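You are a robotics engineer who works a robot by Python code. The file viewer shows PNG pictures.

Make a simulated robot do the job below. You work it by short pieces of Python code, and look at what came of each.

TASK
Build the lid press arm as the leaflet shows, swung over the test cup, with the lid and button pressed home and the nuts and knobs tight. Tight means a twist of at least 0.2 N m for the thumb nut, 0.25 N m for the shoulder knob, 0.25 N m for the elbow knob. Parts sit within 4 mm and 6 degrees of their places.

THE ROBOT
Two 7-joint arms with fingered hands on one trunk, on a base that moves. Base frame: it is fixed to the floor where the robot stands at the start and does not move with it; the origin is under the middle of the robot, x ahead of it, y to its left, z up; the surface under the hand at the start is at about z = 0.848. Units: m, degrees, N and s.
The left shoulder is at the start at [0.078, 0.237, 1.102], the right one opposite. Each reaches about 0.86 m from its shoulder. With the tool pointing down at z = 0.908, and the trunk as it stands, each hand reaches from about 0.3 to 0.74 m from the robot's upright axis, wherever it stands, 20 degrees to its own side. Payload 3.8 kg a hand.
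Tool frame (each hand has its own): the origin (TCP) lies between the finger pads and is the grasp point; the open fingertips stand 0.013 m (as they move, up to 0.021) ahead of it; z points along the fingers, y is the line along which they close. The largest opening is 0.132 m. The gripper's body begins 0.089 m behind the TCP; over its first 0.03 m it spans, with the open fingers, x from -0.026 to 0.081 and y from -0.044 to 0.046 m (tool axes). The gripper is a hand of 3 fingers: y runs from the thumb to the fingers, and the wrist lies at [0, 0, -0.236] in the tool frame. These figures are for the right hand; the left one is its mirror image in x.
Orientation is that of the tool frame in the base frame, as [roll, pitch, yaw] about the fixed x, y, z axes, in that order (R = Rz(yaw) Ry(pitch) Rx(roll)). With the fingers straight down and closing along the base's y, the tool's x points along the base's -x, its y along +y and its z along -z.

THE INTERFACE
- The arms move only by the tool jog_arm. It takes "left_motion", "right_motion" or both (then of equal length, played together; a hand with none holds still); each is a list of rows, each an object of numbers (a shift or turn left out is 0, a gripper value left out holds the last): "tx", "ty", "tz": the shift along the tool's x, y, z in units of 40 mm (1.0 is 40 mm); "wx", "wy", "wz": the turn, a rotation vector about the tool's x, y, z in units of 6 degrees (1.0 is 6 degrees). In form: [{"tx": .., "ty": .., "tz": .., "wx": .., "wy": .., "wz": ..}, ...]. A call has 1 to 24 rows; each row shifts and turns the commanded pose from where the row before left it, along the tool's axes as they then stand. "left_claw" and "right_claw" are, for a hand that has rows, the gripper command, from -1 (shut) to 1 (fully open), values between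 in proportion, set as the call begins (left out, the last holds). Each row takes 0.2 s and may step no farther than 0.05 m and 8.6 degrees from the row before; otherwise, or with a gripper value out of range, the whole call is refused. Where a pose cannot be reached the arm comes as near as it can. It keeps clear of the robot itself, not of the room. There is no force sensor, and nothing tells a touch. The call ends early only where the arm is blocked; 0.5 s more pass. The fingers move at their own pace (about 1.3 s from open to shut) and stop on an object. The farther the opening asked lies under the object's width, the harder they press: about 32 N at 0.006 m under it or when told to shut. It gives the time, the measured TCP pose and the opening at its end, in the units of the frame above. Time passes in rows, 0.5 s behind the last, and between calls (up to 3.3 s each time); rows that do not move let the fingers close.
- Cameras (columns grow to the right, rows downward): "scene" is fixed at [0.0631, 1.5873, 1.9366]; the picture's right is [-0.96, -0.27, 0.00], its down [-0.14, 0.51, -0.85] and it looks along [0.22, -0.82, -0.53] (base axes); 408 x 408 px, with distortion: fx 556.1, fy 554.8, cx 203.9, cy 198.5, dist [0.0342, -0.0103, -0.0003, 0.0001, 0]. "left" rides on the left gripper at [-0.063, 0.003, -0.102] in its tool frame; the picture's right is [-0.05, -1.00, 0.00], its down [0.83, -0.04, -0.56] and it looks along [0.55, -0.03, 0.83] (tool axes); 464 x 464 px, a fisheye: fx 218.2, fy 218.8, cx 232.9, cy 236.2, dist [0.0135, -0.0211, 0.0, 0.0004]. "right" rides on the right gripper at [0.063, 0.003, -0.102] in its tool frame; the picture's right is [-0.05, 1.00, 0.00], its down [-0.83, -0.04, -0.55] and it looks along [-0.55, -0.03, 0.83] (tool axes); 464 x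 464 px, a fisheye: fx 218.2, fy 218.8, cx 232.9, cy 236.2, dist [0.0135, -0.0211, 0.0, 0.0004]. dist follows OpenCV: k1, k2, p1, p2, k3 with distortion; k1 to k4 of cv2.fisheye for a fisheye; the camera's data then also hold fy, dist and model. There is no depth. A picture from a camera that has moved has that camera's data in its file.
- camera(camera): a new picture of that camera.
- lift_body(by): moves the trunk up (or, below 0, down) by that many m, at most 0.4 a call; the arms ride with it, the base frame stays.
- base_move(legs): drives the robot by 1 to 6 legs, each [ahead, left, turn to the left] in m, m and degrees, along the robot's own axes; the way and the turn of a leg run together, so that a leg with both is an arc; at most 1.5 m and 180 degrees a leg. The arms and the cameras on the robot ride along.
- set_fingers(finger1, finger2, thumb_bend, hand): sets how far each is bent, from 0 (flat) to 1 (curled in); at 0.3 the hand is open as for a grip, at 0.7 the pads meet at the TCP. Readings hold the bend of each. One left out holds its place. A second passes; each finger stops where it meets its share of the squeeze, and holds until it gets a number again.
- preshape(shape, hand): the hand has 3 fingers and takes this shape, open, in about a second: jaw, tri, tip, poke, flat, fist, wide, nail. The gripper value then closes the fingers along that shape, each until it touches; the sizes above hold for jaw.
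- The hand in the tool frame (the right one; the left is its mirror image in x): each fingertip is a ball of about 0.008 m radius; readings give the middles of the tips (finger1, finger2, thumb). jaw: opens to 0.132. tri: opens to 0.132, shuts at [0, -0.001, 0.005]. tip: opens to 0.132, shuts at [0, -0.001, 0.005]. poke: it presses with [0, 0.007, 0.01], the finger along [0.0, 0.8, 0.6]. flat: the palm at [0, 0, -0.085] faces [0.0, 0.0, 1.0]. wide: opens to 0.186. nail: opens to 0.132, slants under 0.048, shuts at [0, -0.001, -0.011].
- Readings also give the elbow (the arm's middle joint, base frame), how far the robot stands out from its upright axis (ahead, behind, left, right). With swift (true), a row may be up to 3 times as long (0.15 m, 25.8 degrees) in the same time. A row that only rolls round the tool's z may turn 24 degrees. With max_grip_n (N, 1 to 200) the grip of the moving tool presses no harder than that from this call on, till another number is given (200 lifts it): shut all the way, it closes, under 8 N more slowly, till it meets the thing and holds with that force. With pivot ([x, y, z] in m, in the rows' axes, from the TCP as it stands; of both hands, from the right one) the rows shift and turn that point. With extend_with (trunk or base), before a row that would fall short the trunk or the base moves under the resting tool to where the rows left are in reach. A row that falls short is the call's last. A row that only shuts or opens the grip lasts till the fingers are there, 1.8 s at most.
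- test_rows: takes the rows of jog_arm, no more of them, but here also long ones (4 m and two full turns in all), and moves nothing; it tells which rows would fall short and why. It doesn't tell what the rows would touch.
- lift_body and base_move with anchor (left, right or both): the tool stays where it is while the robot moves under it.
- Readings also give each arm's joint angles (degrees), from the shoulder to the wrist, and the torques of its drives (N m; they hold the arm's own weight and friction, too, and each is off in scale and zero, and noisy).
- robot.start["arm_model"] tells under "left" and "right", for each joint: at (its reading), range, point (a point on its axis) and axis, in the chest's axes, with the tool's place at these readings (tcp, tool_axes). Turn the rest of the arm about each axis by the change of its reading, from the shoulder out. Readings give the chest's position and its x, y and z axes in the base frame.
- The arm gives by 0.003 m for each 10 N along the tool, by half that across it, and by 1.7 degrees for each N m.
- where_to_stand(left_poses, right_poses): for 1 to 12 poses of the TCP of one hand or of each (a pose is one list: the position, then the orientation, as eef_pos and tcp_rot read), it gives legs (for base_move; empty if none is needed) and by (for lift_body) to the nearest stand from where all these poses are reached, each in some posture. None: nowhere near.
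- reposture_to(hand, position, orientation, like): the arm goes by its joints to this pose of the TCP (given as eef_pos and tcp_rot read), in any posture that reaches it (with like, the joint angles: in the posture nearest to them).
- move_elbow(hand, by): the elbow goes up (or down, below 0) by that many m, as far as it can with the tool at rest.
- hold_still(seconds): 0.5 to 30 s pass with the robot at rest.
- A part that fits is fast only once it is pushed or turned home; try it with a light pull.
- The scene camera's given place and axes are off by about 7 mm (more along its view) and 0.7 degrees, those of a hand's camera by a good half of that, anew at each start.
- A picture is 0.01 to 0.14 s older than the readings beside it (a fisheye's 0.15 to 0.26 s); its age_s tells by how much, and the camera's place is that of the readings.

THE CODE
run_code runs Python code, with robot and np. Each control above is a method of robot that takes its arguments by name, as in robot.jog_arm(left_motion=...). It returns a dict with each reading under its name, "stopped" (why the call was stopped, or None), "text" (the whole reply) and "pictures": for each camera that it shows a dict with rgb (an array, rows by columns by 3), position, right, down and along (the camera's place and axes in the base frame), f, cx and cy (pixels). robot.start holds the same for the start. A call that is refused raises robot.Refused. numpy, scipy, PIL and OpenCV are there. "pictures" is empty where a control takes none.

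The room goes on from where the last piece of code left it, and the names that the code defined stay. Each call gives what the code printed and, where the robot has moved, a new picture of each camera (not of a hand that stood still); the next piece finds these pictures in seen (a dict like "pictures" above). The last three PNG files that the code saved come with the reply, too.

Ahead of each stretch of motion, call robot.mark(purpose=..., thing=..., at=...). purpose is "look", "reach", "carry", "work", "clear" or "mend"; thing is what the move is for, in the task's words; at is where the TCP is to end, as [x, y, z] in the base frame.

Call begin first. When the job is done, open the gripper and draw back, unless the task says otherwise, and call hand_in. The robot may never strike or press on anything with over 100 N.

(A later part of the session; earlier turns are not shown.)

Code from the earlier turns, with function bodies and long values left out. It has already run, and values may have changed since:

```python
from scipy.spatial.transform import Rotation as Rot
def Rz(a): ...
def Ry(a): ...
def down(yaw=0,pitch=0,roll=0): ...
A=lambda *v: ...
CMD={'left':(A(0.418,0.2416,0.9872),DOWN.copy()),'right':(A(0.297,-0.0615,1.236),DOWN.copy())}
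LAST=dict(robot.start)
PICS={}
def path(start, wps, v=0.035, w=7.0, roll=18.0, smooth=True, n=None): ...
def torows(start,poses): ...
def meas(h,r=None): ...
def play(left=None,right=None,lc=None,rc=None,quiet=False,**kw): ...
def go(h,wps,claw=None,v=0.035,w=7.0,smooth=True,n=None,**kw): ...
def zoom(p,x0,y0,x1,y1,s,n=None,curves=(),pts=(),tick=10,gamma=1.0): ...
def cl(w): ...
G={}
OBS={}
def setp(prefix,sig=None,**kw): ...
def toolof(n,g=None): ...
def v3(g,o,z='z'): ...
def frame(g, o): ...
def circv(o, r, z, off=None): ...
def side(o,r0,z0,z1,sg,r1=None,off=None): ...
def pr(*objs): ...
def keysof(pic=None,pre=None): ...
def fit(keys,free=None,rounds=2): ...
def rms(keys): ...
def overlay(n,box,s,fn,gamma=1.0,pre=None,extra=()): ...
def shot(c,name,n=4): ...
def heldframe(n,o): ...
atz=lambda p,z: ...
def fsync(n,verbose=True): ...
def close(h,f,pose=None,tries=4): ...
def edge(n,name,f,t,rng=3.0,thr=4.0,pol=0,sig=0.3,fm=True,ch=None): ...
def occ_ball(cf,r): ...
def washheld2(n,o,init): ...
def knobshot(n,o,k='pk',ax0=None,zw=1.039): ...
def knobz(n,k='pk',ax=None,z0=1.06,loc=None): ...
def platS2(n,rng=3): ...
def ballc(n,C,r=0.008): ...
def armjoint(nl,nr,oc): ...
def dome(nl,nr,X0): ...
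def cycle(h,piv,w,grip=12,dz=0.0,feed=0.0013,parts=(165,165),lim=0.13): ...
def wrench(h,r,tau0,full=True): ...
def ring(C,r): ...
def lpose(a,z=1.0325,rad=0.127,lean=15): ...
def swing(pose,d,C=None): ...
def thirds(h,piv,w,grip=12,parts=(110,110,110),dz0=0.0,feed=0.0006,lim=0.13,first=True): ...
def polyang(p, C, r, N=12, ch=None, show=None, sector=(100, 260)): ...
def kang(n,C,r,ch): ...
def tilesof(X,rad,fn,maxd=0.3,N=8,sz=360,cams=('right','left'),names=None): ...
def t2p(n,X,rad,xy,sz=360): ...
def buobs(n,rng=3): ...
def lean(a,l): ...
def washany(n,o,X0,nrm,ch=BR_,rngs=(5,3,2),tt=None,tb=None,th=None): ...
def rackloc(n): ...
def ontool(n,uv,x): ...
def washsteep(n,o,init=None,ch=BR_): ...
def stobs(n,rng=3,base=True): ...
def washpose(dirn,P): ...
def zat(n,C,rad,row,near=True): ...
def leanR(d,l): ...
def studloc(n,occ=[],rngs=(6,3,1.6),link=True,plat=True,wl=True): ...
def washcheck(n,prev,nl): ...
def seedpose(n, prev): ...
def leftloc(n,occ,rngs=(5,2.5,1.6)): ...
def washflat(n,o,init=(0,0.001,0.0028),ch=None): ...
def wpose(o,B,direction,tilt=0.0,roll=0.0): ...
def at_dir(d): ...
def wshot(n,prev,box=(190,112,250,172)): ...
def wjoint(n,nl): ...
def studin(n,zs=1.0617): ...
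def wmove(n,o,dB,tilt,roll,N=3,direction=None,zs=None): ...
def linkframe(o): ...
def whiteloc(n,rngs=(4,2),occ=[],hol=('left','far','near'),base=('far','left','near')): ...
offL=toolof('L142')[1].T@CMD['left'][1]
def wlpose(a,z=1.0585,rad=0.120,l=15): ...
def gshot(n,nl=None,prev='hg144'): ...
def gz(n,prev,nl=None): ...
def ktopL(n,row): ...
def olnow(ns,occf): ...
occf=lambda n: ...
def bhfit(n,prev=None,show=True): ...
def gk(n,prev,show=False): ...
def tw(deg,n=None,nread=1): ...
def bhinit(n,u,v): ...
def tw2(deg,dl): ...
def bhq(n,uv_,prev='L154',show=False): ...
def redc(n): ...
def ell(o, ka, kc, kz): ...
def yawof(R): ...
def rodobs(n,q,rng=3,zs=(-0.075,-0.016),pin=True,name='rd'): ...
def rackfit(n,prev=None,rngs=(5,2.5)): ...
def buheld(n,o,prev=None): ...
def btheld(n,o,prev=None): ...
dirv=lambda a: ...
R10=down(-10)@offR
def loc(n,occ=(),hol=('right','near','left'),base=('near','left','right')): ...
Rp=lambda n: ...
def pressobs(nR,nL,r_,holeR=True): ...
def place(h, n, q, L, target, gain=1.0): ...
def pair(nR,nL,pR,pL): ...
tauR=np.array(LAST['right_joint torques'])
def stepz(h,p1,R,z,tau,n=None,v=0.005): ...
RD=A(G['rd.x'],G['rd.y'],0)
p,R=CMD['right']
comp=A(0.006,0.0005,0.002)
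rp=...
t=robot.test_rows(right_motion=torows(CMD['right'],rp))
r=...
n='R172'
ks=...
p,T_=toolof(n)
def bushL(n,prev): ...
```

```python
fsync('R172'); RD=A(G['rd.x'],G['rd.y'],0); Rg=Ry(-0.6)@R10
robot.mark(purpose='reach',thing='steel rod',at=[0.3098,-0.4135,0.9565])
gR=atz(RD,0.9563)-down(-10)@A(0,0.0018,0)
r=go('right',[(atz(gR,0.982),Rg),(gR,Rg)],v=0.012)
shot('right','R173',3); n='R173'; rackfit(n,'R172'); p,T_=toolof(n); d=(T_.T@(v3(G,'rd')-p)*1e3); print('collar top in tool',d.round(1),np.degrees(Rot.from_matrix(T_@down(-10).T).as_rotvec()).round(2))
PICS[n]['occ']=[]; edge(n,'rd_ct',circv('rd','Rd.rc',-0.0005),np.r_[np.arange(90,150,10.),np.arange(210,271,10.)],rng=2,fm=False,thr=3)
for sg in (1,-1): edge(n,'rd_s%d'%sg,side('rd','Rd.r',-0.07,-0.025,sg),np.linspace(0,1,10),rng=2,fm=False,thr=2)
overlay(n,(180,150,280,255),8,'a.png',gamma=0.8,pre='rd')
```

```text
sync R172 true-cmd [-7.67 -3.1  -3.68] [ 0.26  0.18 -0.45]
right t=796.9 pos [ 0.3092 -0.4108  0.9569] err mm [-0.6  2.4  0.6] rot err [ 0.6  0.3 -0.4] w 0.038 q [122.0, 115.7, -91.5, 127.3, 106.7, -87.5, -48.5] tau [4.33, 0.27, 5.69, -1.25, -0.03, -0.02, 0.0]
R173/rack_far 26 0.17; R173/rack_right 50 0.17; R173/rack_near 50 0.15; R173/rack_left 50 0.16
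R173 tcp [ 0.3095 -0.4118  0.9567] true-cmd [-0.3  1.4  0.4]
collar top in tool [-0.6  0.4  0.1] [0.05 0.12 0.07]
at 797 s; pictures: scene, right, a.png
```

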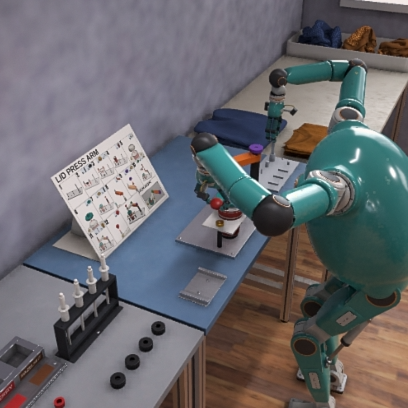

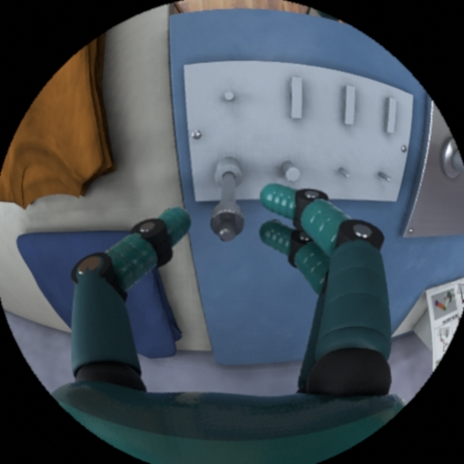

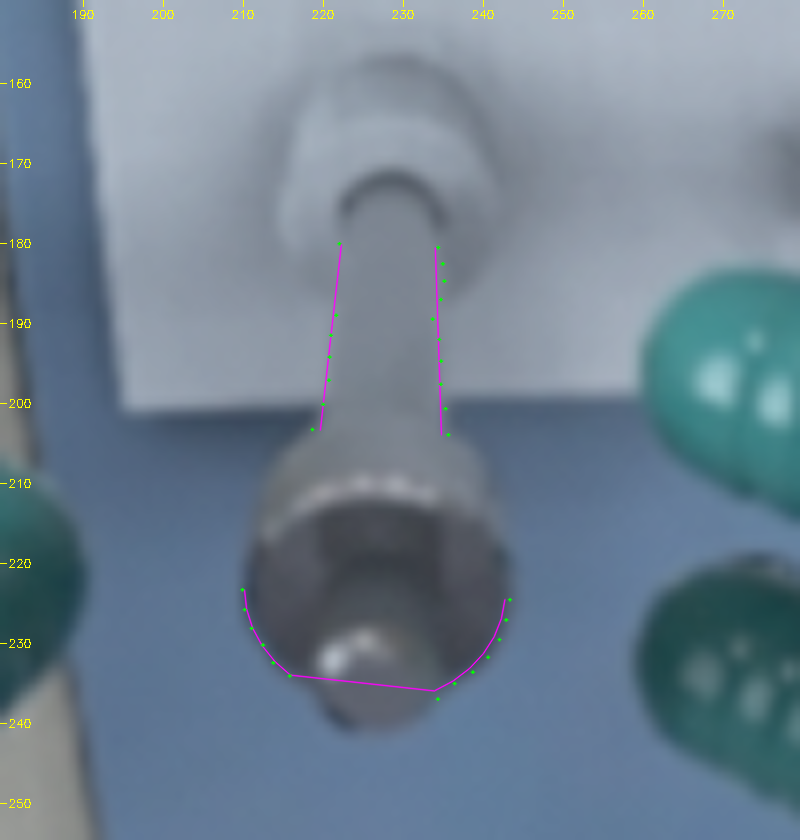

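```python
fsync('R173')
r=close('right',12,(gR,Rg)); tauR=np.array(LAST['right_joint torques'])
shot('right','R174',3); zoom(PICS['R174'],180,150,280,255,8,'b.png',gamma=0.8)
if 0.007<LAST['right_width']<0.02:
    robot.mark(purpose='carry',thing='steel rod',at=[0.3098,-0.4133,1.0])
    r=go('right',[(gR+A(0,0,0.042),Rg)],v=0.01)
    shot('right','R175',4); print(wrench('right',LAST,tauR,False)[0].round(1),LAST['right_fingertips'])
    zoom(PICS['R175'],180,150,280,255,8,'a.png',gamma=0.8)
```

```text
sync R173 true-cmd [-0.33  1.44  0.44] [ 0.31  0.27 -0.46]
right t=798.9 pos [ 0.3095 -0.4131  0.9556] err mm [-0.3  0.1 -0.7] rot err [ 0.6  0.3 -0.4] w 0.008 q [121.8, 115.8, -91.5, 127.1, 106.6, -87.4, -48.8] tau [4.33, 0.32, 5.6, -1.43, -0.01, -0.05, 0.0]
tips [[0.0117, 0.012, 0.0044], [-0.0128, 0.0111, 0.005], [0.0, -0.0125, 0.0041]]
right t=800.4 pos [ 0.3109 -0.4136  0.9986] err mm [ 1.1 -0.4  0.3] rot err [ 0.6  0.3 -0.5] w 0.0085 q [124.6, 115.4, -86.3, 124.3, 110.9, -94.5, -48.9] tau [5.41, -0.72, 6.35, -2.19, 0.14, -0.19, -0.02]
[ 0.  -0.1 -2. ] [[0.0117, 0.012, 0.0044], [-0.0128, 0.0111, 0.005], [0.0, -0.0125, 0.0041]]
at 801 s; pictures: scene, right, b.png, a.png
```

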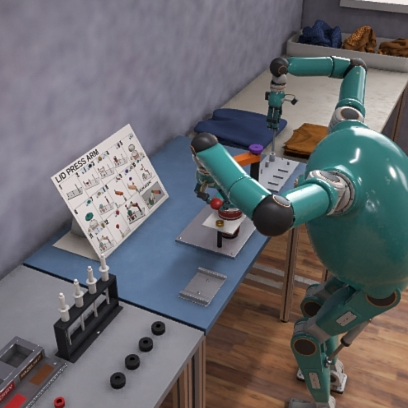

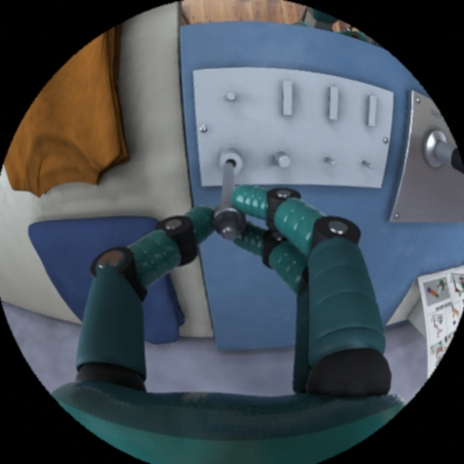

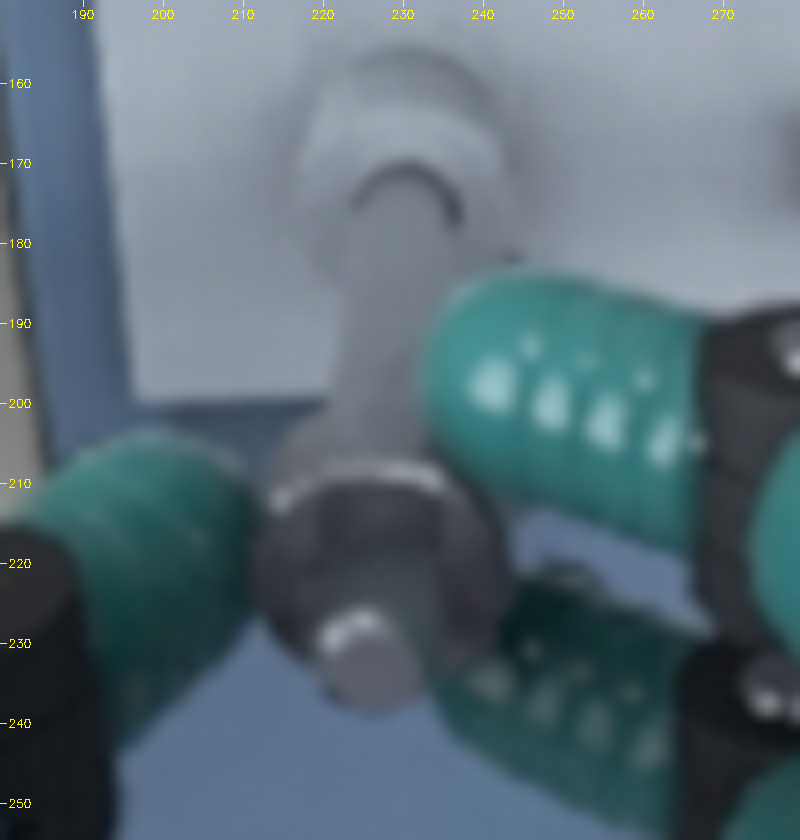

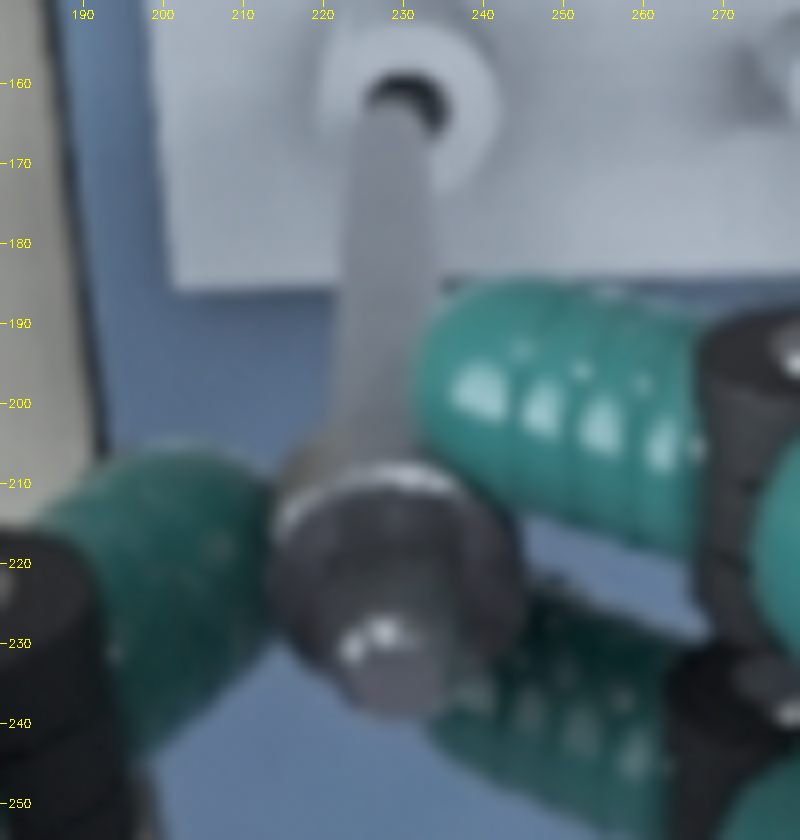

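```python
robot.mark(purpose='carry',thing='steel rod',at=[0.3625,0.134,1.205])
comp=A(-0.005,-0.001,-0.003); BS=A(0.3622,0.1355,0); tg=BS-down(-10)@A(0,0.0018,0)
rp=path(CMD['right'],[(A(0.315,-0.385,1.09),Rg),(A(0.335,-0.24,1.195),Rg),(A(0.35,0.0,1.215),Rg),(atz(tg,1.212)+comp,Rg),(atz(tg,1.203)+comp,Rg,0.01)],v=0.036)
print(len(rp)); t=robot.test_rows(right_motion=torows(CMD['right'],rp[:24])); print(t['text'])
if 'every row is in reach' in t['text']:
    r=play(right=rp)
    shot('right','R176'); shot('left','L176',8); tauR=np.array(LAST['right_joint torques'])
    zoom(PICS['L176'],185,245,275,385,7,'b.png',gamma=0.8); zoom(PICS['R176'],180,120,280,255,7,'a.png',gamma=0.8)
```

```text
20
every row is in reach
right fingertips at the last pose, as now bent (base frame): [[0.353, 0.145, 1.199], [0.377, 0.14, 1.199], [0.361, 0.118, 1.2]]
right t=805.4 pos [0.3628 0.1304 1.2037] err mm [ 5.9 -2.3  3.7] rot err [ 0.5  0.3 -0.5] w 0.0089 q [158.5, 17.8, -77.1, 55.6, 129.6, -106.9, -5.1] tau [11.65, 9.21, 4.48, -2.95, 0.06, 0.01, 0.0]
at 806 s; pictures: scene, right, b.png, a.png
```

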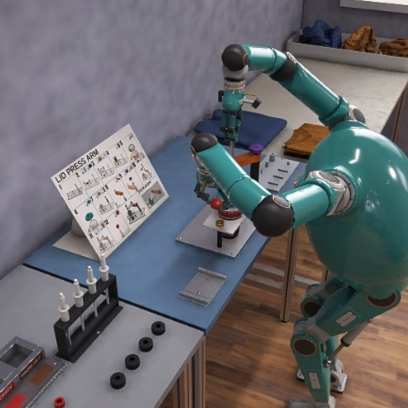

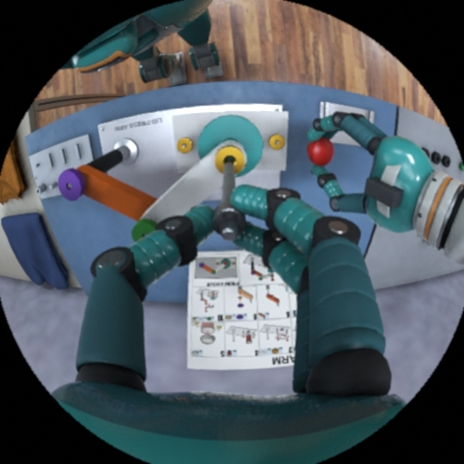

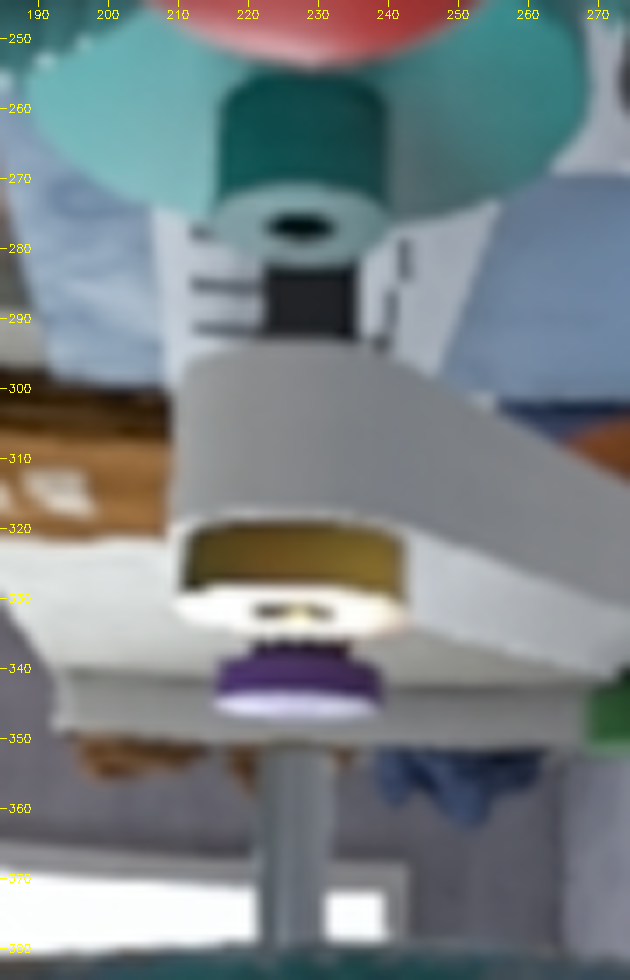

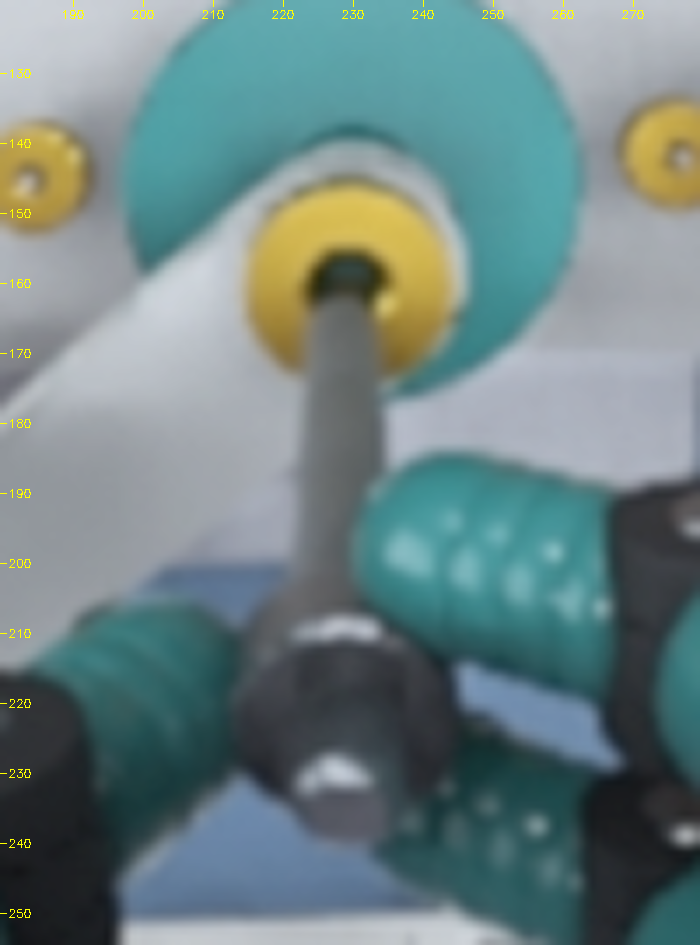

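```python
def Lpose(n,prev):
    for k in ('tx','ty','tz','rx','ry','rz'): G['p'+n+'.'+k]=G['p'+prev+'.'+k]
    PICS[n]['occ']=[]
    for r_ in (2.5,1.5):
        edge(n,'hb0_n',circv('hb0','hb0.r','hb0.z'),np.arange(-70,71,10.),rng=r_,fm=False)
        for sg in (1,-1): edge(n,'hb0_s%d'%sg,side('hb0','hb0.r',1.006,1.016,sg),np.linspace(0,1,6),rng=r_,fm=False)
        for sg in (1,-1): edge(n,'bS_s%d'%sg,side('bS','bu.r',lambda g:g['bS.z']-0.008,lambda g:g['bS.z']-0.002,sg),np.linspace(0,1,6),rng=r_,fm=False,ch=(0,0,1))
        edge(n,'bS_n',circv('bS','bu.r','bS.z'),np.arange(-60,61,10.),rng=r_,fm=False,ch=(0,1,0))
        edge(n,'bS_b',circv('bS','bu.r',lambda g:g['bS.z']-0.0091),np.arange(-60,61,10.),rng=r_,fm=False,ch=(0,0,1))
        fit(keysof(n,'hb0_')+keysof(n,'bS_'),free=['p'+n+'.t'],rounds=1)
def rodfit(nR,nL,pR,pL,prev,Lz=(-0.105,-0.085),tipL=True,tipR=True):
    for k in ('tx','ty','tz','rx','ry','rz'): G['p'+nR+'.'+k]=G['p'+pR+'.'+k]
    loc(nR,[occ_ball(lambda:Rp(nR),0.015),occ_ball(lambda:Rp(nL),0.05)]); Lpose(nL,pL)
    o='hr'+nR[1:]
    if prev: setp(o,**{k:(G[prev+'.'+k],0.001 if k in 'xyz' else 0.02) for k in ('x','y','z','rx','ry')})
    else: setp(o,x=(0,0.001),y=(0.0015,0.001),z=(-0.0005,0.001),rx=(0,0.03),ry=(0,0.03))
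    q=heldframe(nR,o); n=nR; PICS[n]['occ']=[]; mL=lambda g:-g['Rd.L']
    for r_ in (3,2,1.5):
        edge(n,'bS_t',circv('bS','bu.r','bS.z'),np.r_[np.arange(-140,-59,10.),np.arange(60,141,10.)],rng=r_,fm=False,ch=(0,0,1))
        edge(n,'bS_b',circv('bS','bu.r',lambda g:g['bS.z']-0.0091),np.arange(-50,51,10.),rng=r_,fm=False,ch=(0,0,1))
        edge(n,'hb0_o',circv('hb0','hb0.rd',lambda g:g['hb0.zd']-0.0015),np.arange(-110,101,7.),rng=r_,fm=False,ch=(1,-0.6,0))
        zt=max(-G['Rd.L']+0.005,1.082-Rp(n)[2])
        for sg in (1,-1):
            edge(n,o+'_s%d'%sg,side(q,'Rd.r',zt,min(zt+0.05,-0.03),sg),np.linspace(0,1,10),rng=min(r_,2),fm=False,thr=3)
            edge(nL,o+'_s%d'%sg,side(q,'Rd.r',Lz[0],Lz[1],sg),np.linspace(0,1,10),rng=min(r_,2),fm=False,thr=3)
        if tipR: edge(n,o+'_b',circv(q,'Rd.r',mL),np.arange(-45,46,15.),rng=min(r_,2),fm=False)
        if tipL: edge(nL,o+'_b',circv(q,'Rd.r',mL),np.arange(-45,46,15.),rng=r_,fm=False,thr=2)
        edge(n,o+'_ct',circv(q,'Rd.rc',-0.0005),np.r_[np.arange(95,145,10.),np.arange(215,266,10.)],rng=min(r_,2),fm=False,thr=3,sig=0.6)
        edge(n,o+'_pt',circv(q,'Rd.rp',lambda g:g['Rd.hp']-0.0003),np.arange(130,231,20.),rng=min(r_,2),fm=False,thr=3,sig=0.6)
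        ks=keysof(nR)+keysof(nL,o); fit(ks,free=[o+'.','p'+nR+'.']+(['Rd.L','Rd.hp'] if prev is None else []),rounds=2)
    rms([k for k in ks if not k[1].startswith(('base','holS','rack'))]); pr(o,'Rd','p'+nR)
    O,M=frame(G,q); tip=O-M[:,2]*G['Rd.L']; at=lambda z:O+M[:,2]*(z-O[2])/M[2,2]
    print('tip',tip.round(4),'tilt',np.degrees(M[:2,2]).round(2),'axis-bushing',((at(1.077)-v3(G,'bS'))*1e3).round(1)[:2],'axis-hub',((at(1.018)-v3(G,'hb0'))*1e3).round(1)[:2],'true-cmd',((Rp(nR)-CMD['right'][0])*1e3).round(1))
    return q
setp('Rd',L=(0.109,0.003),hp=(0.0104,0.002))
q=rodfit('R176','L176','R169','L172',None)
overlay('L176',(195,300,265,385),9,'b.png',gamma=0.8); overlay('R176',(190,125,270,250),7,'a.png',gamma=0.8)
```

```text
R176/base_near 60 0.22; R176/base_left 16 0.30; R176/base_right 21 0.21; R176/holS_right 24 0.25; R176/holS_near 48 0.36; R176/holS_left 50 0.22; R176/rack_far 12 0.25; R176/rack_left 18 0.41
R176 tcp [0.3633 0.1323 1.2056] true-cmd [ 6.4 -0.5  5.6] rot [ 0.43  0.08 -0.35]
R176/bS_t 18 0.44; R176/bS_b 11 0.35; R176/hb0_o 31 0.17; R176/hr176_s1 9 0.41; R176/hr176_s-1 10 0.29; R176/hr176_b 7 0.27; R176/hr176_ct 8 0.73; R176/hr176_pt 6 0.68; L176/hr176_s1 9 0.55; L176/hr176_s-1 9 0.46; L176/hr176_b 7 0.11
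hr176 x=0.3(0.5) y=2.0(0.1) z=-1.2(0.7) rx=14.9(2.0) ry=6.5(5.3)
Rd r=4.8(0.0) rc=8.8(0.0) hc=9.7(0.2) rp=4.0(0.2) hp=9.5(0.4) L=110.0(0.7)
pR176 tx=1.6(0.2) ty=2.2(0.1) tz=1.4(0.2) rx=-4.2(0.5) ry=2.2(0.8) rz=1.9(0.8)
tip [0.3635 0.1345 1.0959] tilt [0.64 0.89] axis-bushing [ 0.7 -1.3] axis-hub [ 0.8 -2.1] true-cmd [7.7 1.5 4.7]
at 806 s; pictures: b.png, a.png
```

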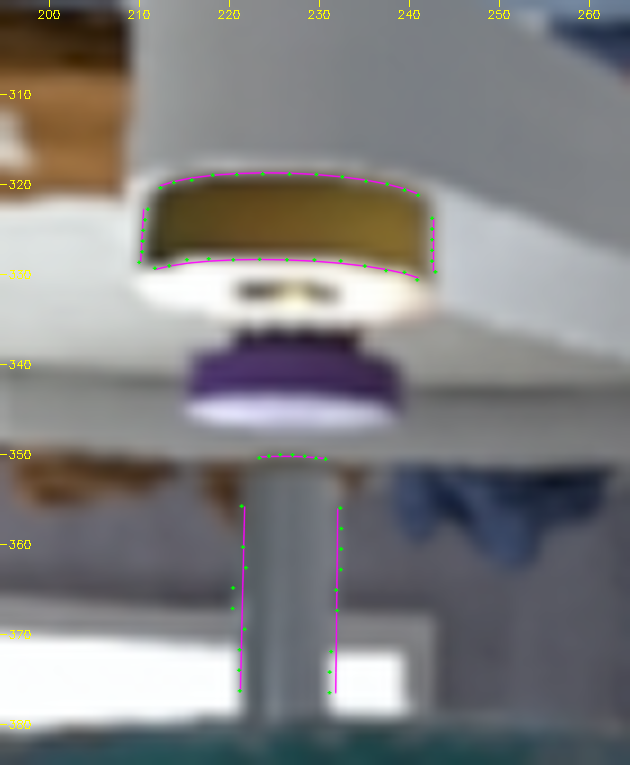

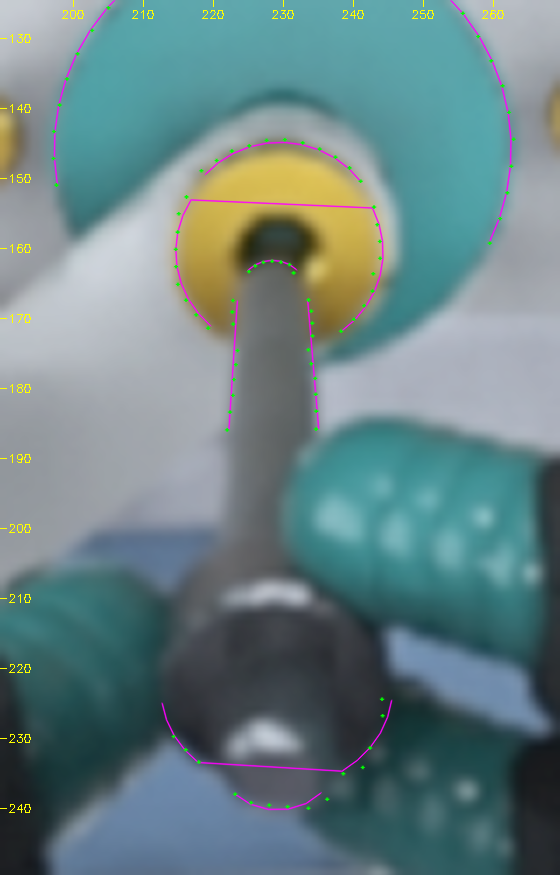

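```python
fsync('R176')
robot.mark(purpose='carry',thing='steel rod',at=[0.3622,0.1335,1.19])
pn,Rn=place('right','R176',q,G['Rd.L'],atz(v3(G,'bS'),1.081),0.9)
r=go('right',[(pn,Rn)],v=0.007,w=1.0)
shot('right','R177'); shot('left','L177',8); tauR=np.array(LAST['right_joint torques'])
q=rodfit('R177','L177','R176','L176','hr176',Lz=(-0.095,-0.078),tipL=False)
overlay('L177',(195,300,265,385),9,'b.png',gamma=0.8); overlay('R177',(190,125,270,250),7,'a.png',gamma=0.8)
```

```text
sync R176 true-cmd [7.73 1.53 4.67] [ 0.15  0.28 -0.36]
right t=806.9 pos [0.3616 0.1296 1.187 ] err mm [-1.  -4.1 -2.8] rot err [ 0.3  0.6 -0.3] w 0.0089 q [157.0, 19.6, -76.7, 61.1, 129.0, -103.7, -2.8] tau [11.85, 9.08, 4.62, -3.35, 0.04, -0.07, -0.02]
R177/base_near 60 0.23; R177/base_left 14 0.40; R177/base_right 22 0.24; R177/holS_right 22 0.19; R177/holS_near 49 0.44; R177/holS_left 50 0.20; R177/rack_far 10 0.29; R177/rack_left 18 0.40
R177 tcp [0.3615 0.1315 1.191 ] true-cmd [-1.1 -2.3  1.2] rot [ 0.28  0.35 -0.28]
R177/bS_t 17 0.46; R177/bS_b 11 0.32; R177/hb0_o 31 0.15; R177/hr177_s1 9 0.66; R177/hr177_s-1 10 0.58; R177/hr177_b 7 0.61; R177/hr177_ct 8 0.51; R177/hr177_pt 6 0.58; L177/hr177_s1 9 0.49; L177/hr177_s-1 9 0.44
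hr177 x=-1.4(0.4) y=1.7(0.1) z=1.2(0.5) rx=13.5(2.0) ry=31.6(3.7)
Rd r=4.8(0.0) rc=8.8(0.0) hc=9.7(0.2) rp=4.0(0.2) hp=9.5(0.4) L=110.0(0.7)
pR177 tx=1.5(0.2) ty=3.0(0.1) tz=0.7(0.2) rx=-4.9(0.5) ry=1.9(0.8) rz=1.9(0.8)
tip [0.361  0.1352 1.0785] tilt [ 1.74 -0.04] axis-bushing [-1.5 -0.4] axis-hub [-2.6 -0.2] true-cmd [ 0.1 -0.2 -0.2]
at 807 s; pictures: scene, right, b.png, a.png
```

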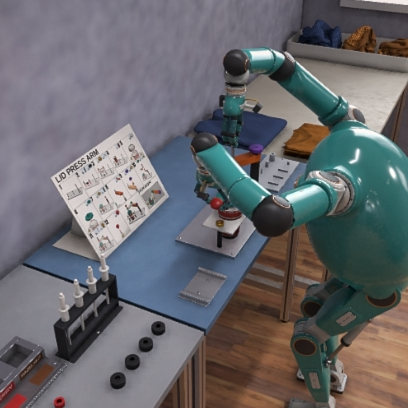

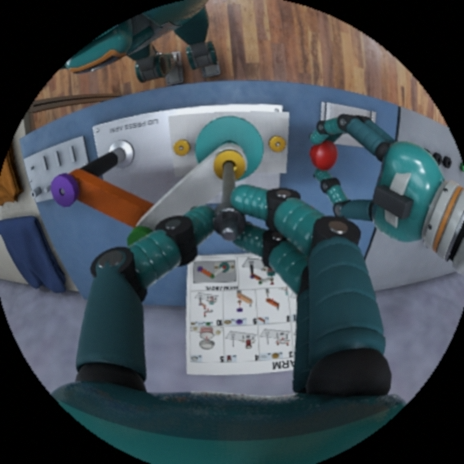

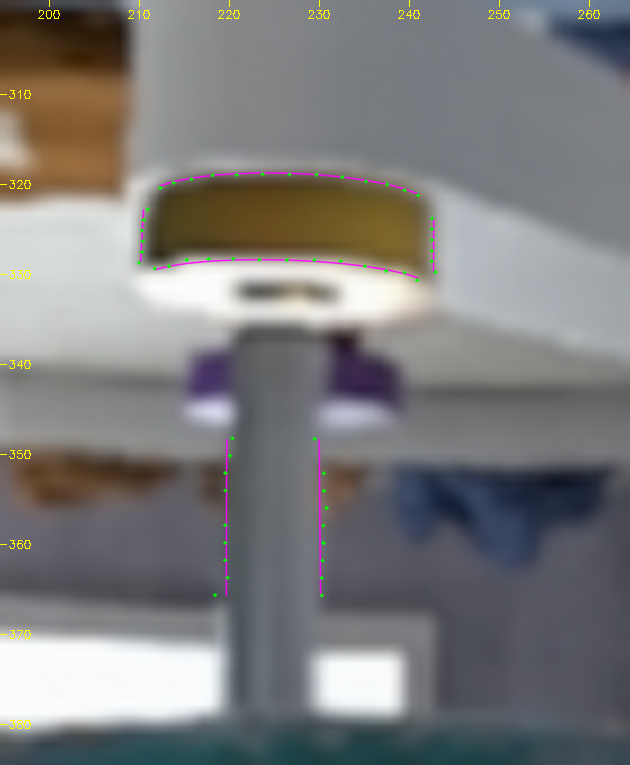

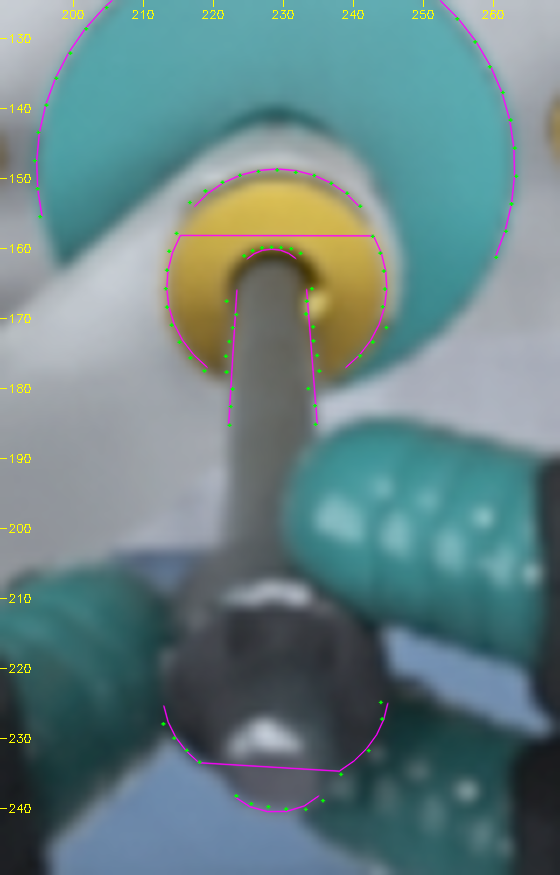

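```python
for k in keysof('R177','hr177_b'): del OBS[k]
q=rodfit('R177','L177','R176','L176','hr176',Lz=(-0.107,-0.078),tipL=True,tipR=False)
overlay('L177',(195,300,265,385),9,'b.png',gamma=0.8)
```

```text
R177/base_near 60 0.23; R177/base_left 14 0.40; R177/base_right 22 0.24; R177/holS_right 22 0.19; R177/holS_near 49 0.44; R177/holS_left 50 0.20; R177/rack_far 10 0.29; R177/rack_left 18 0.40
R177 tcp [0.3615 0.1315 1.191 ] true-cmd [-1.1 -2.3  1.2] rot [ 0.28  0.35 -0.28]
R177/bS_t 17 0.46; R177/bS_b 11 0.37; R177/hb0_o 31 0.15; R177/hr177_s1 10 0.70; R177/hr177_s-1 10 0.56; R177/hr177_ct 6 0.37; R177/hr177_pt 6 0.54; L177/hr177_s1 8 0.53; L177/hr177_s-1 9 0.54; L177/hr177_b 7 0.06
hr177 x=0.4(0.2) y=2.1(0.1) z=-1.6(0.3) rx=18.7(2.1) ry=5.1(2.6)
Rd r=4.8(0.0) rc=8.8(0.0) hc=9.7(0.2) rp=4.0(0.2) hp=9.5(0.4) L=110.0(0.7)
pR177 tx=1.2(0.2) ty=3.0(0.1) tz=0.9(0.2) rx=-4.8(0.5) ry=0.8(0.8) rz=1.5(0.8)
tip [0.3619 0.1347 1.0814] tilt [0.22 0.5 ] axis-bushing [-0.7 -0.9] axis-hub [-0.2 -1.2] true-cmd [-0.2 -0.2 -0. ]
at 807 s; pictures: b.png
```

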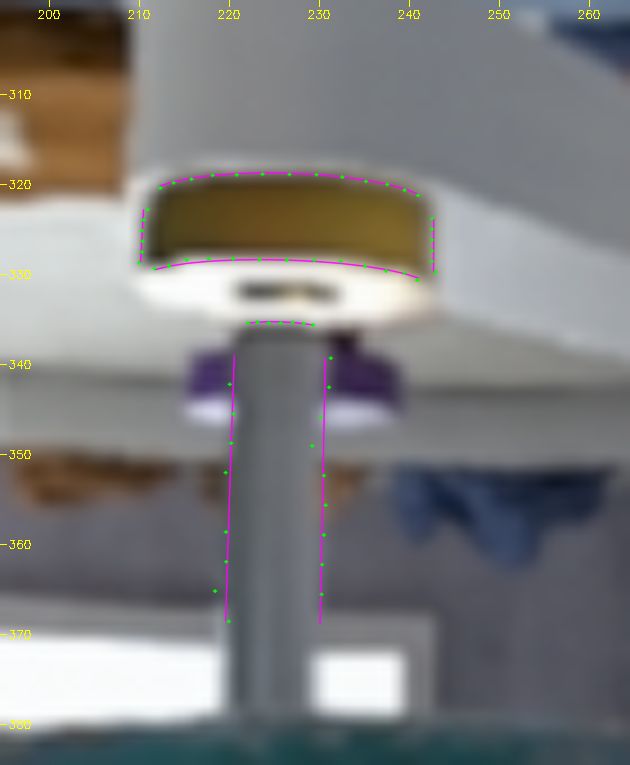

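```python
fsync('R177')
robot.mark(purpose='carry',thing='steel rod',at=[0.3625,0.134,1.133])
p,R=CMD['right']; p1=p+A(0.0006,0.0007,0)
r=play(right=[(p1-A(0,0,0.0015),R),(p1-A(0,0,0.005),R),(p1-A(0,0,0.009),R),(p1-A(0,0,0.012),R)],quiet=True); f=wrench('right',r,tauR,False)[0]; print(f.round(1),((meas('right')[0]-CMD['right'][0])*1e3).round(1),r['right_width'])
if f[2]<2.0:
    f=stepz('right',p1,R,p[2]-0.057,tauR,v=0.009)
shot('left','L178',8); shot('right','R178'); print(wrench('right',LAST,tauR,False)[0].round(1))
zoom(PICS['L178'],190,255,270,385,7,'b.png',gamma=0.8); zoom(PICS['R178'],180,120,280,255,7,'a.png',gamma=0.8)
```

```text
sync R177 true-cmd [-0.2  -0.18 -0.01] [-0.03  0.49 -0.29]
[-0.1  0.  -0.7] [-1.3 -3.1 -0.3] 0.0089
z 1.1328 F [-0.  -0.2 -1.5] err [-1.5 -3.7 -0.5] w 0.0089
[ 0.3 -0.  -1.9]
at 811 s; pictures: scene, right, b.png, a.png
```

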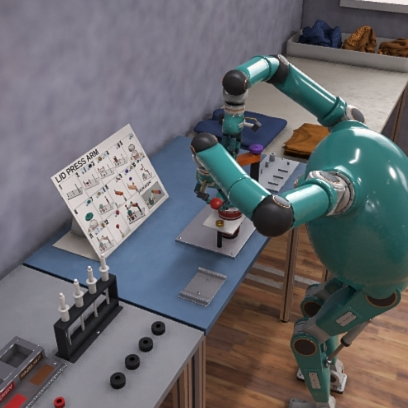

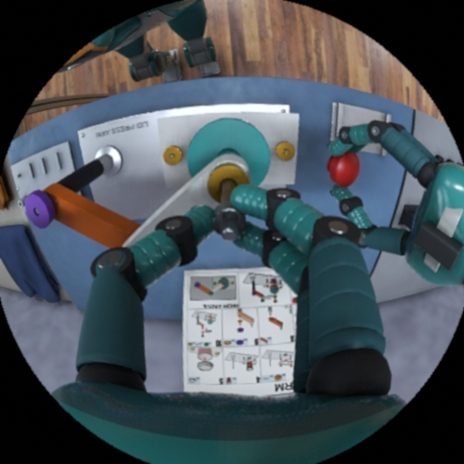

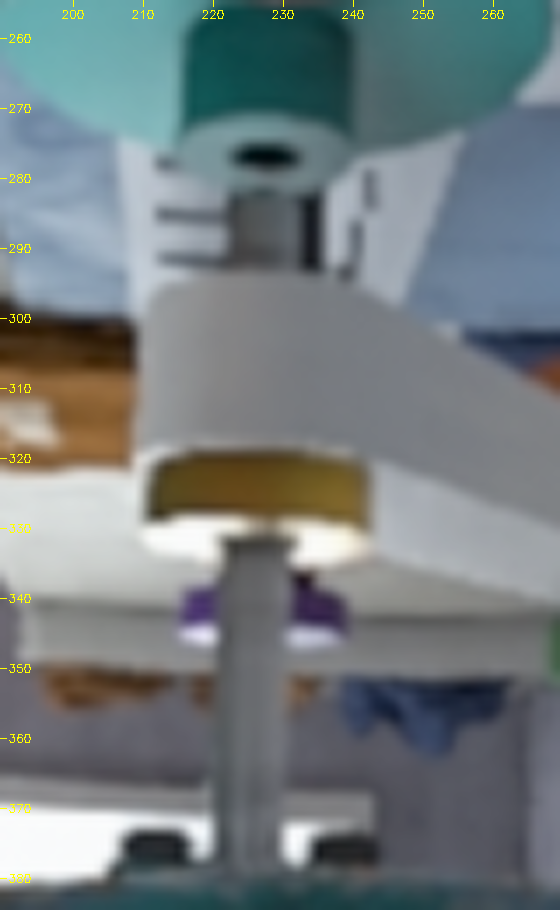

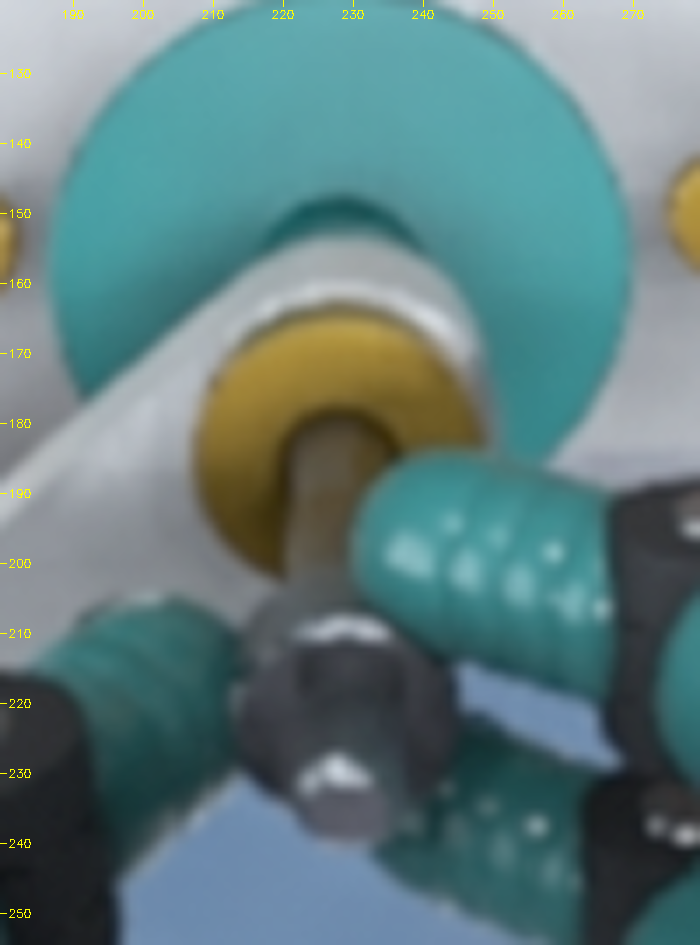

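```python
tauR=np.array(LAST['right_joint torques']); p,R=CMD['right']
robot.mark(purpose='carry',thing='steel rod',at=[0.3625,0.134,1.108])
f=stepz('right',p,R,p[2]-0.011,tauR,v=0.004)
if f[2]<2.0: f=stepz('right',p,R,p[2]-0.020,tauR,v=0.004)
shot('left','L179',8); shot('right','R179'); print(wrench('right',LAST,tauR,False)[0].round(1),meas('right')[0])
zoom(PICS['L179'],190,255,270,385,7,'b.png',gamma=0.8); zoom(PICS['R179'],180,120,280,255,7,'a.png',gamma=0.8)
```

```text
z 1.1218 F [-0.1 -0.3  1.1] err [-2.  -2.6 -0.4] w 0.0089
z 1.1128 F [-0.2 -0.4  0.7] err [-1.6 -2.9 -2. ] w 0.0089
[ 0.1 -0.3  0.1] [0.3615 0.1314 1.1108]
at 814 s; pictures: scene, right, b.png, a.png
```

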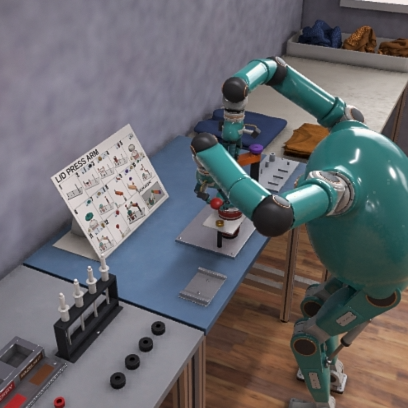

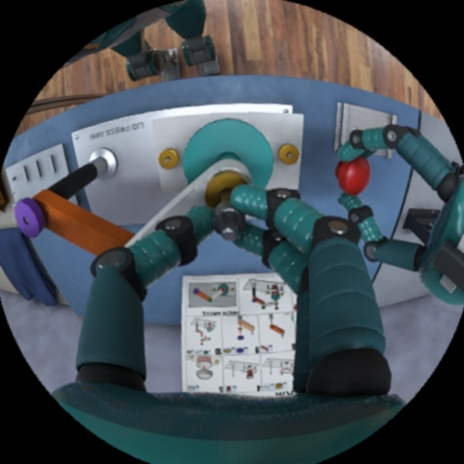

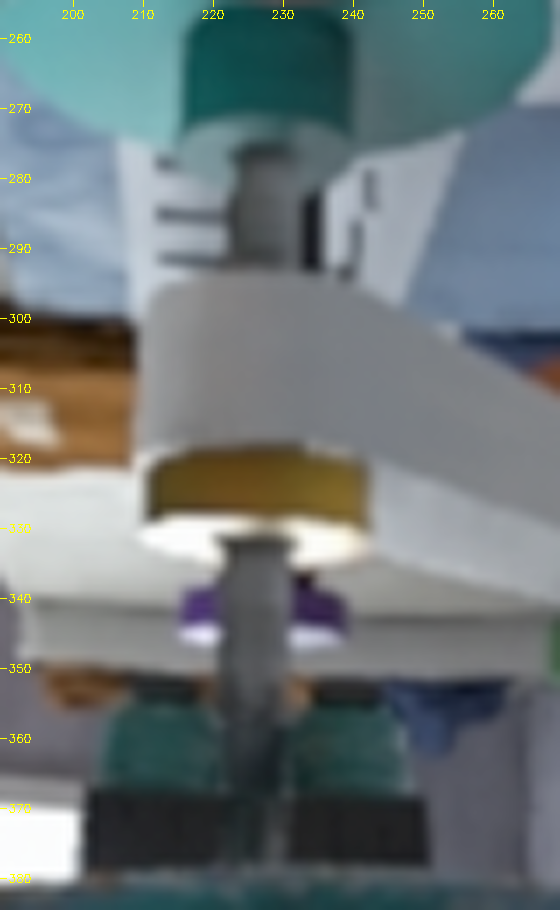

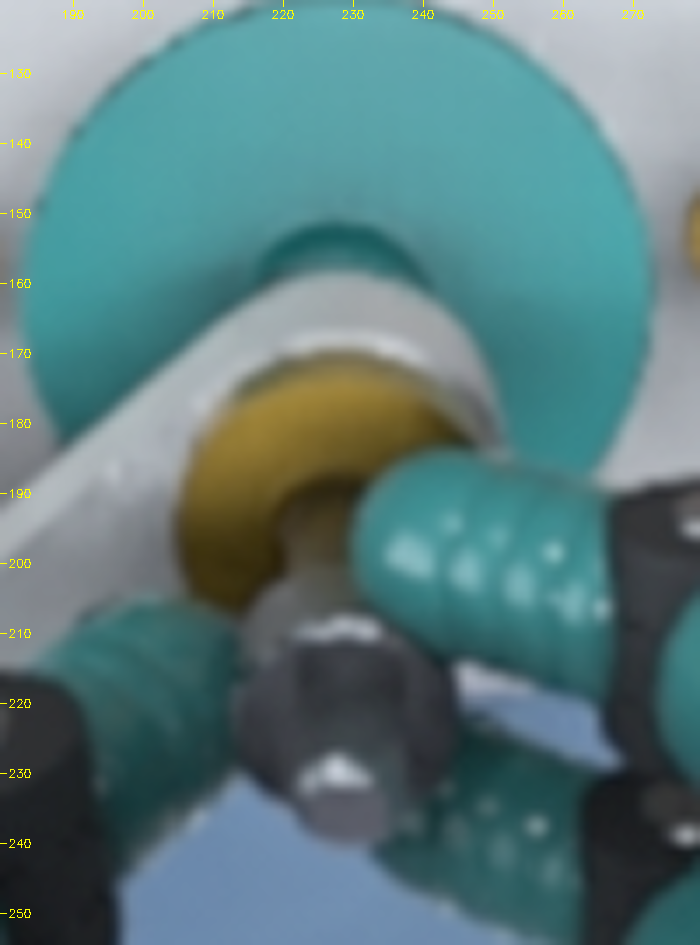

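```python
p,R=CMD['right']
for i in range(1,5):
    f=stepz('right',p,R,p[2]-0.003*i,tauR,n=1)
    if f[2]>2.2: break
shot('left','L180',8); shot('right','R180'); print(wrench('right',LAST,tauR,False)[0].round(1),meas('right')[0],LAST['right_fingertips'])
zoom(PICS['L180'],190,255,270,385,7,'b.png',gamma=0.8); zoom(PICS['R180'],180,120,280,255,7,'a.png',gamma=0.8)
```

```text
z 1.1098 F [-0.3 -0.4  1.1] err [-1.4 -2.1 -2.1] w 0.0089
z 1.1068 F [-0.1 -0.4  1.2] err [-0.6 -1.9  0.2] w 0.0089
z 1.1038 F [-0.3 -0.5  5.6] err [-1.7 -1.4  1.5] w 0.009
[ 0.2 -0.3  5. ] [0.3614 0.1329 1.1053] [[0.0128, 0.0126, 0.0041], [-0.012, 0.0099, 0.0055], [0.0, -0.0125, 0.0041]]
at 816 s; pictures: scene, right, b.png, a.png
```

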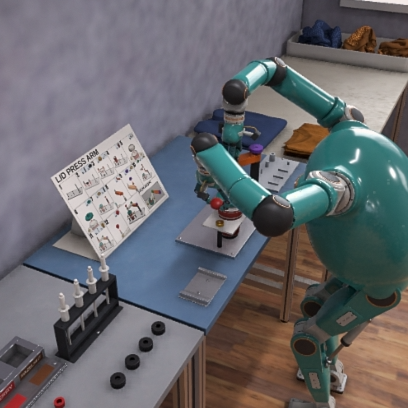

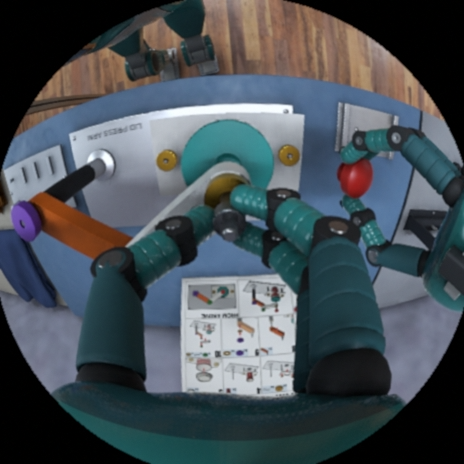

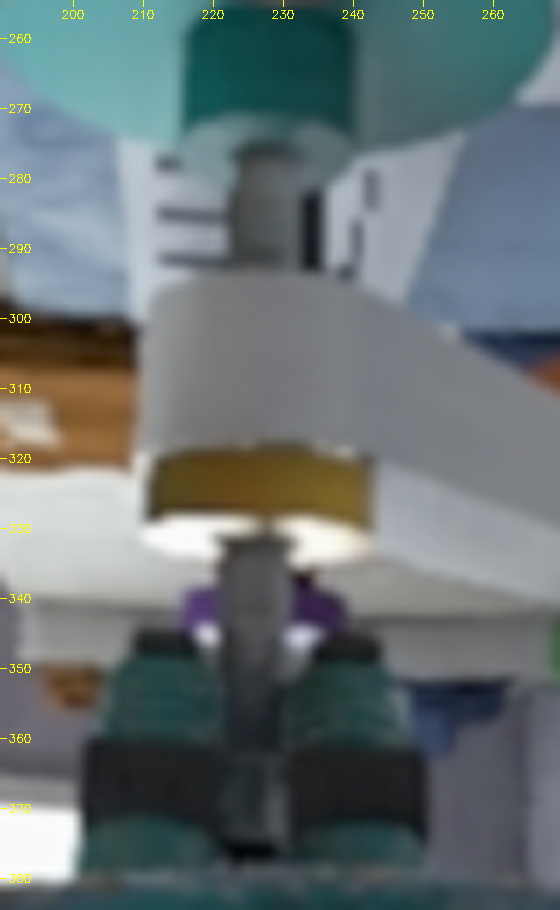

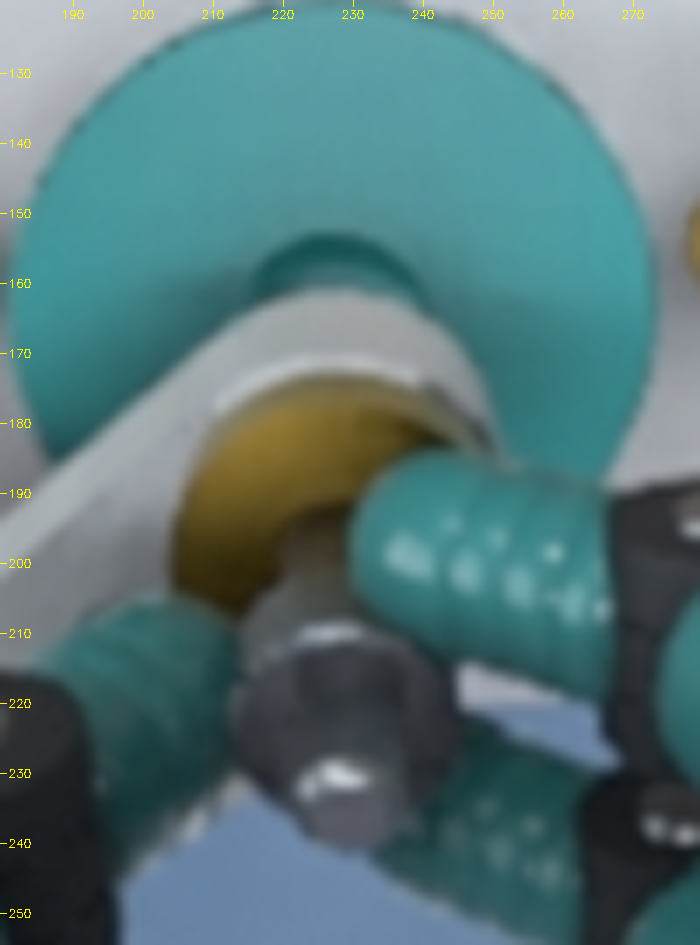

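```python
p,R=CMD['right']; RT=A(0.3622,0.1355,0)
WPr=atz(RT+0.125*dirv(258),1.112); WRr=leanR(258,25); RB2=down(130)@offL
rp=[(p+A(0,0,0.0015),R),(p+A(0,0,0.002),R)]+path((p+A(0,0,0.002),R),[(p+A(0,0,0.04),R,0.018),(atz(RT+0.06*dirv(258),1.15),Rz(-35)@leanR(258,10)),(WPr,WRr)],v=0.03,w=8.0)
tgL=RT-down(130)@A(0,0.002,0)
lp=[CMD['left']]*4+path(CMD['left'],[(atz(RT+0.115*dirv(82),1.125),lean(95,14)@offL),(atz(RT+0.07*dirv(85),1.172),lean(112,7)@offL),(atz(tgL,1.176),RB2,0.02)],v=0.025,w=6.0)
N=max(len(rp),len(lp)); pad=lambda s:(s+[s[-1]]*N)[:N]
print(len(rp),len(lp),[int(1e3*np.linalg.norm((a[0]-b[0])[:2])) for a,b in zip(pad(rp),pad(lp))])
t=robot.test_rows(left_motion=torows(CMD['left'],pad(lp)),right_motion=torows(CMD['right'],pad(rp))); print(t['text'])
```

```text
17 15 [115, 115, 115, 115, 118, 126, 135, 143, 137, 131, 125, 115, 109, 103, 106, 119, 126]
every row is in reach
left fingertips at the last pose, as now bent (base frame): [[0.336, 0.129, 1.172], [0.353, 0.112, 1.172], [0.38, 0.15, 1.173]]
right fingertips at the last pose, as now bent (base frame): [[0.32, 0.005, 1.101], [0.327, 0.026, 1.111], [0.347, 0.01, 1.107]]
at 816 s; pictures: scene
```

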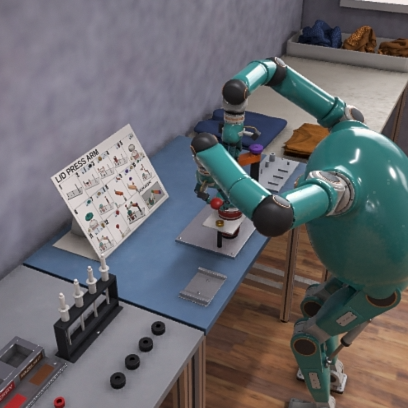

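```python
lp=[CMD['left']]*3+lp; N=max(len(rp),len(lp))
print([int(1e3*np.linalg.norm((a[0]-b[0])[:2])) for a,b in zip(pad(rp),pad(lp))])
t=robot.test_rows(left_motion=torows(CMD['left'],pad(lp)),right_motion=torows(CMD['right'],pad(rp))); print(t['text'][:60])
if 'every row is in reach' in t['text']:
    robot.mark(purpose='carry',thing='red button',at=[float(tgL[0]),float(tgL[1]),1.176])
    r=play(left=lp,right=rp,rc=cl(0.038))
    shot('right','R181',8); shot('left','L181',6); tauL=np.array(LAST['left_joint torques'])
    zoom(PICS['R181'],180,230,280,385,6,'b.png',gamma=0.8); zoom(PICS['L181'],175,110,290,260,6,'a.png',gamma=0.8)
```

```text
[115, 115, 115, 115, 117, 126, 134, 143, 152, 161, 168, 164, 163, 161, 155, 149, 136, 126]
every row is in reach
left fingertips at the last pose, as n
left t=820.0 pos [0.3633 0.1367 1.1757] err mm [-0.4 -0.1 -0.3] rot err [ 0.2 -0.3 -0.6] w 0.0302 q [152.6, 73.9, -81.4, 107.7, -46.8, 105.6, 116.9] tau [10.48, -0.79, 3.55, -2.89, 0.06, -0.2, 0.0]
right t=820.0 pos [0.3337 0.0112 1.1098] err mm [-2.5 -2.  -2.2] rot err [ 0.3  0.2 -0.5] w 0.039 q [126.6, 54.5, -54.5, 118.8, 114.1, -81.2, -72.8] tau [11.22, 4.09, 5.96, -2.58, -0.17, 0.3, -0.07]
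at 820 s; pictures: scene, right, left, b.png, a.png
```

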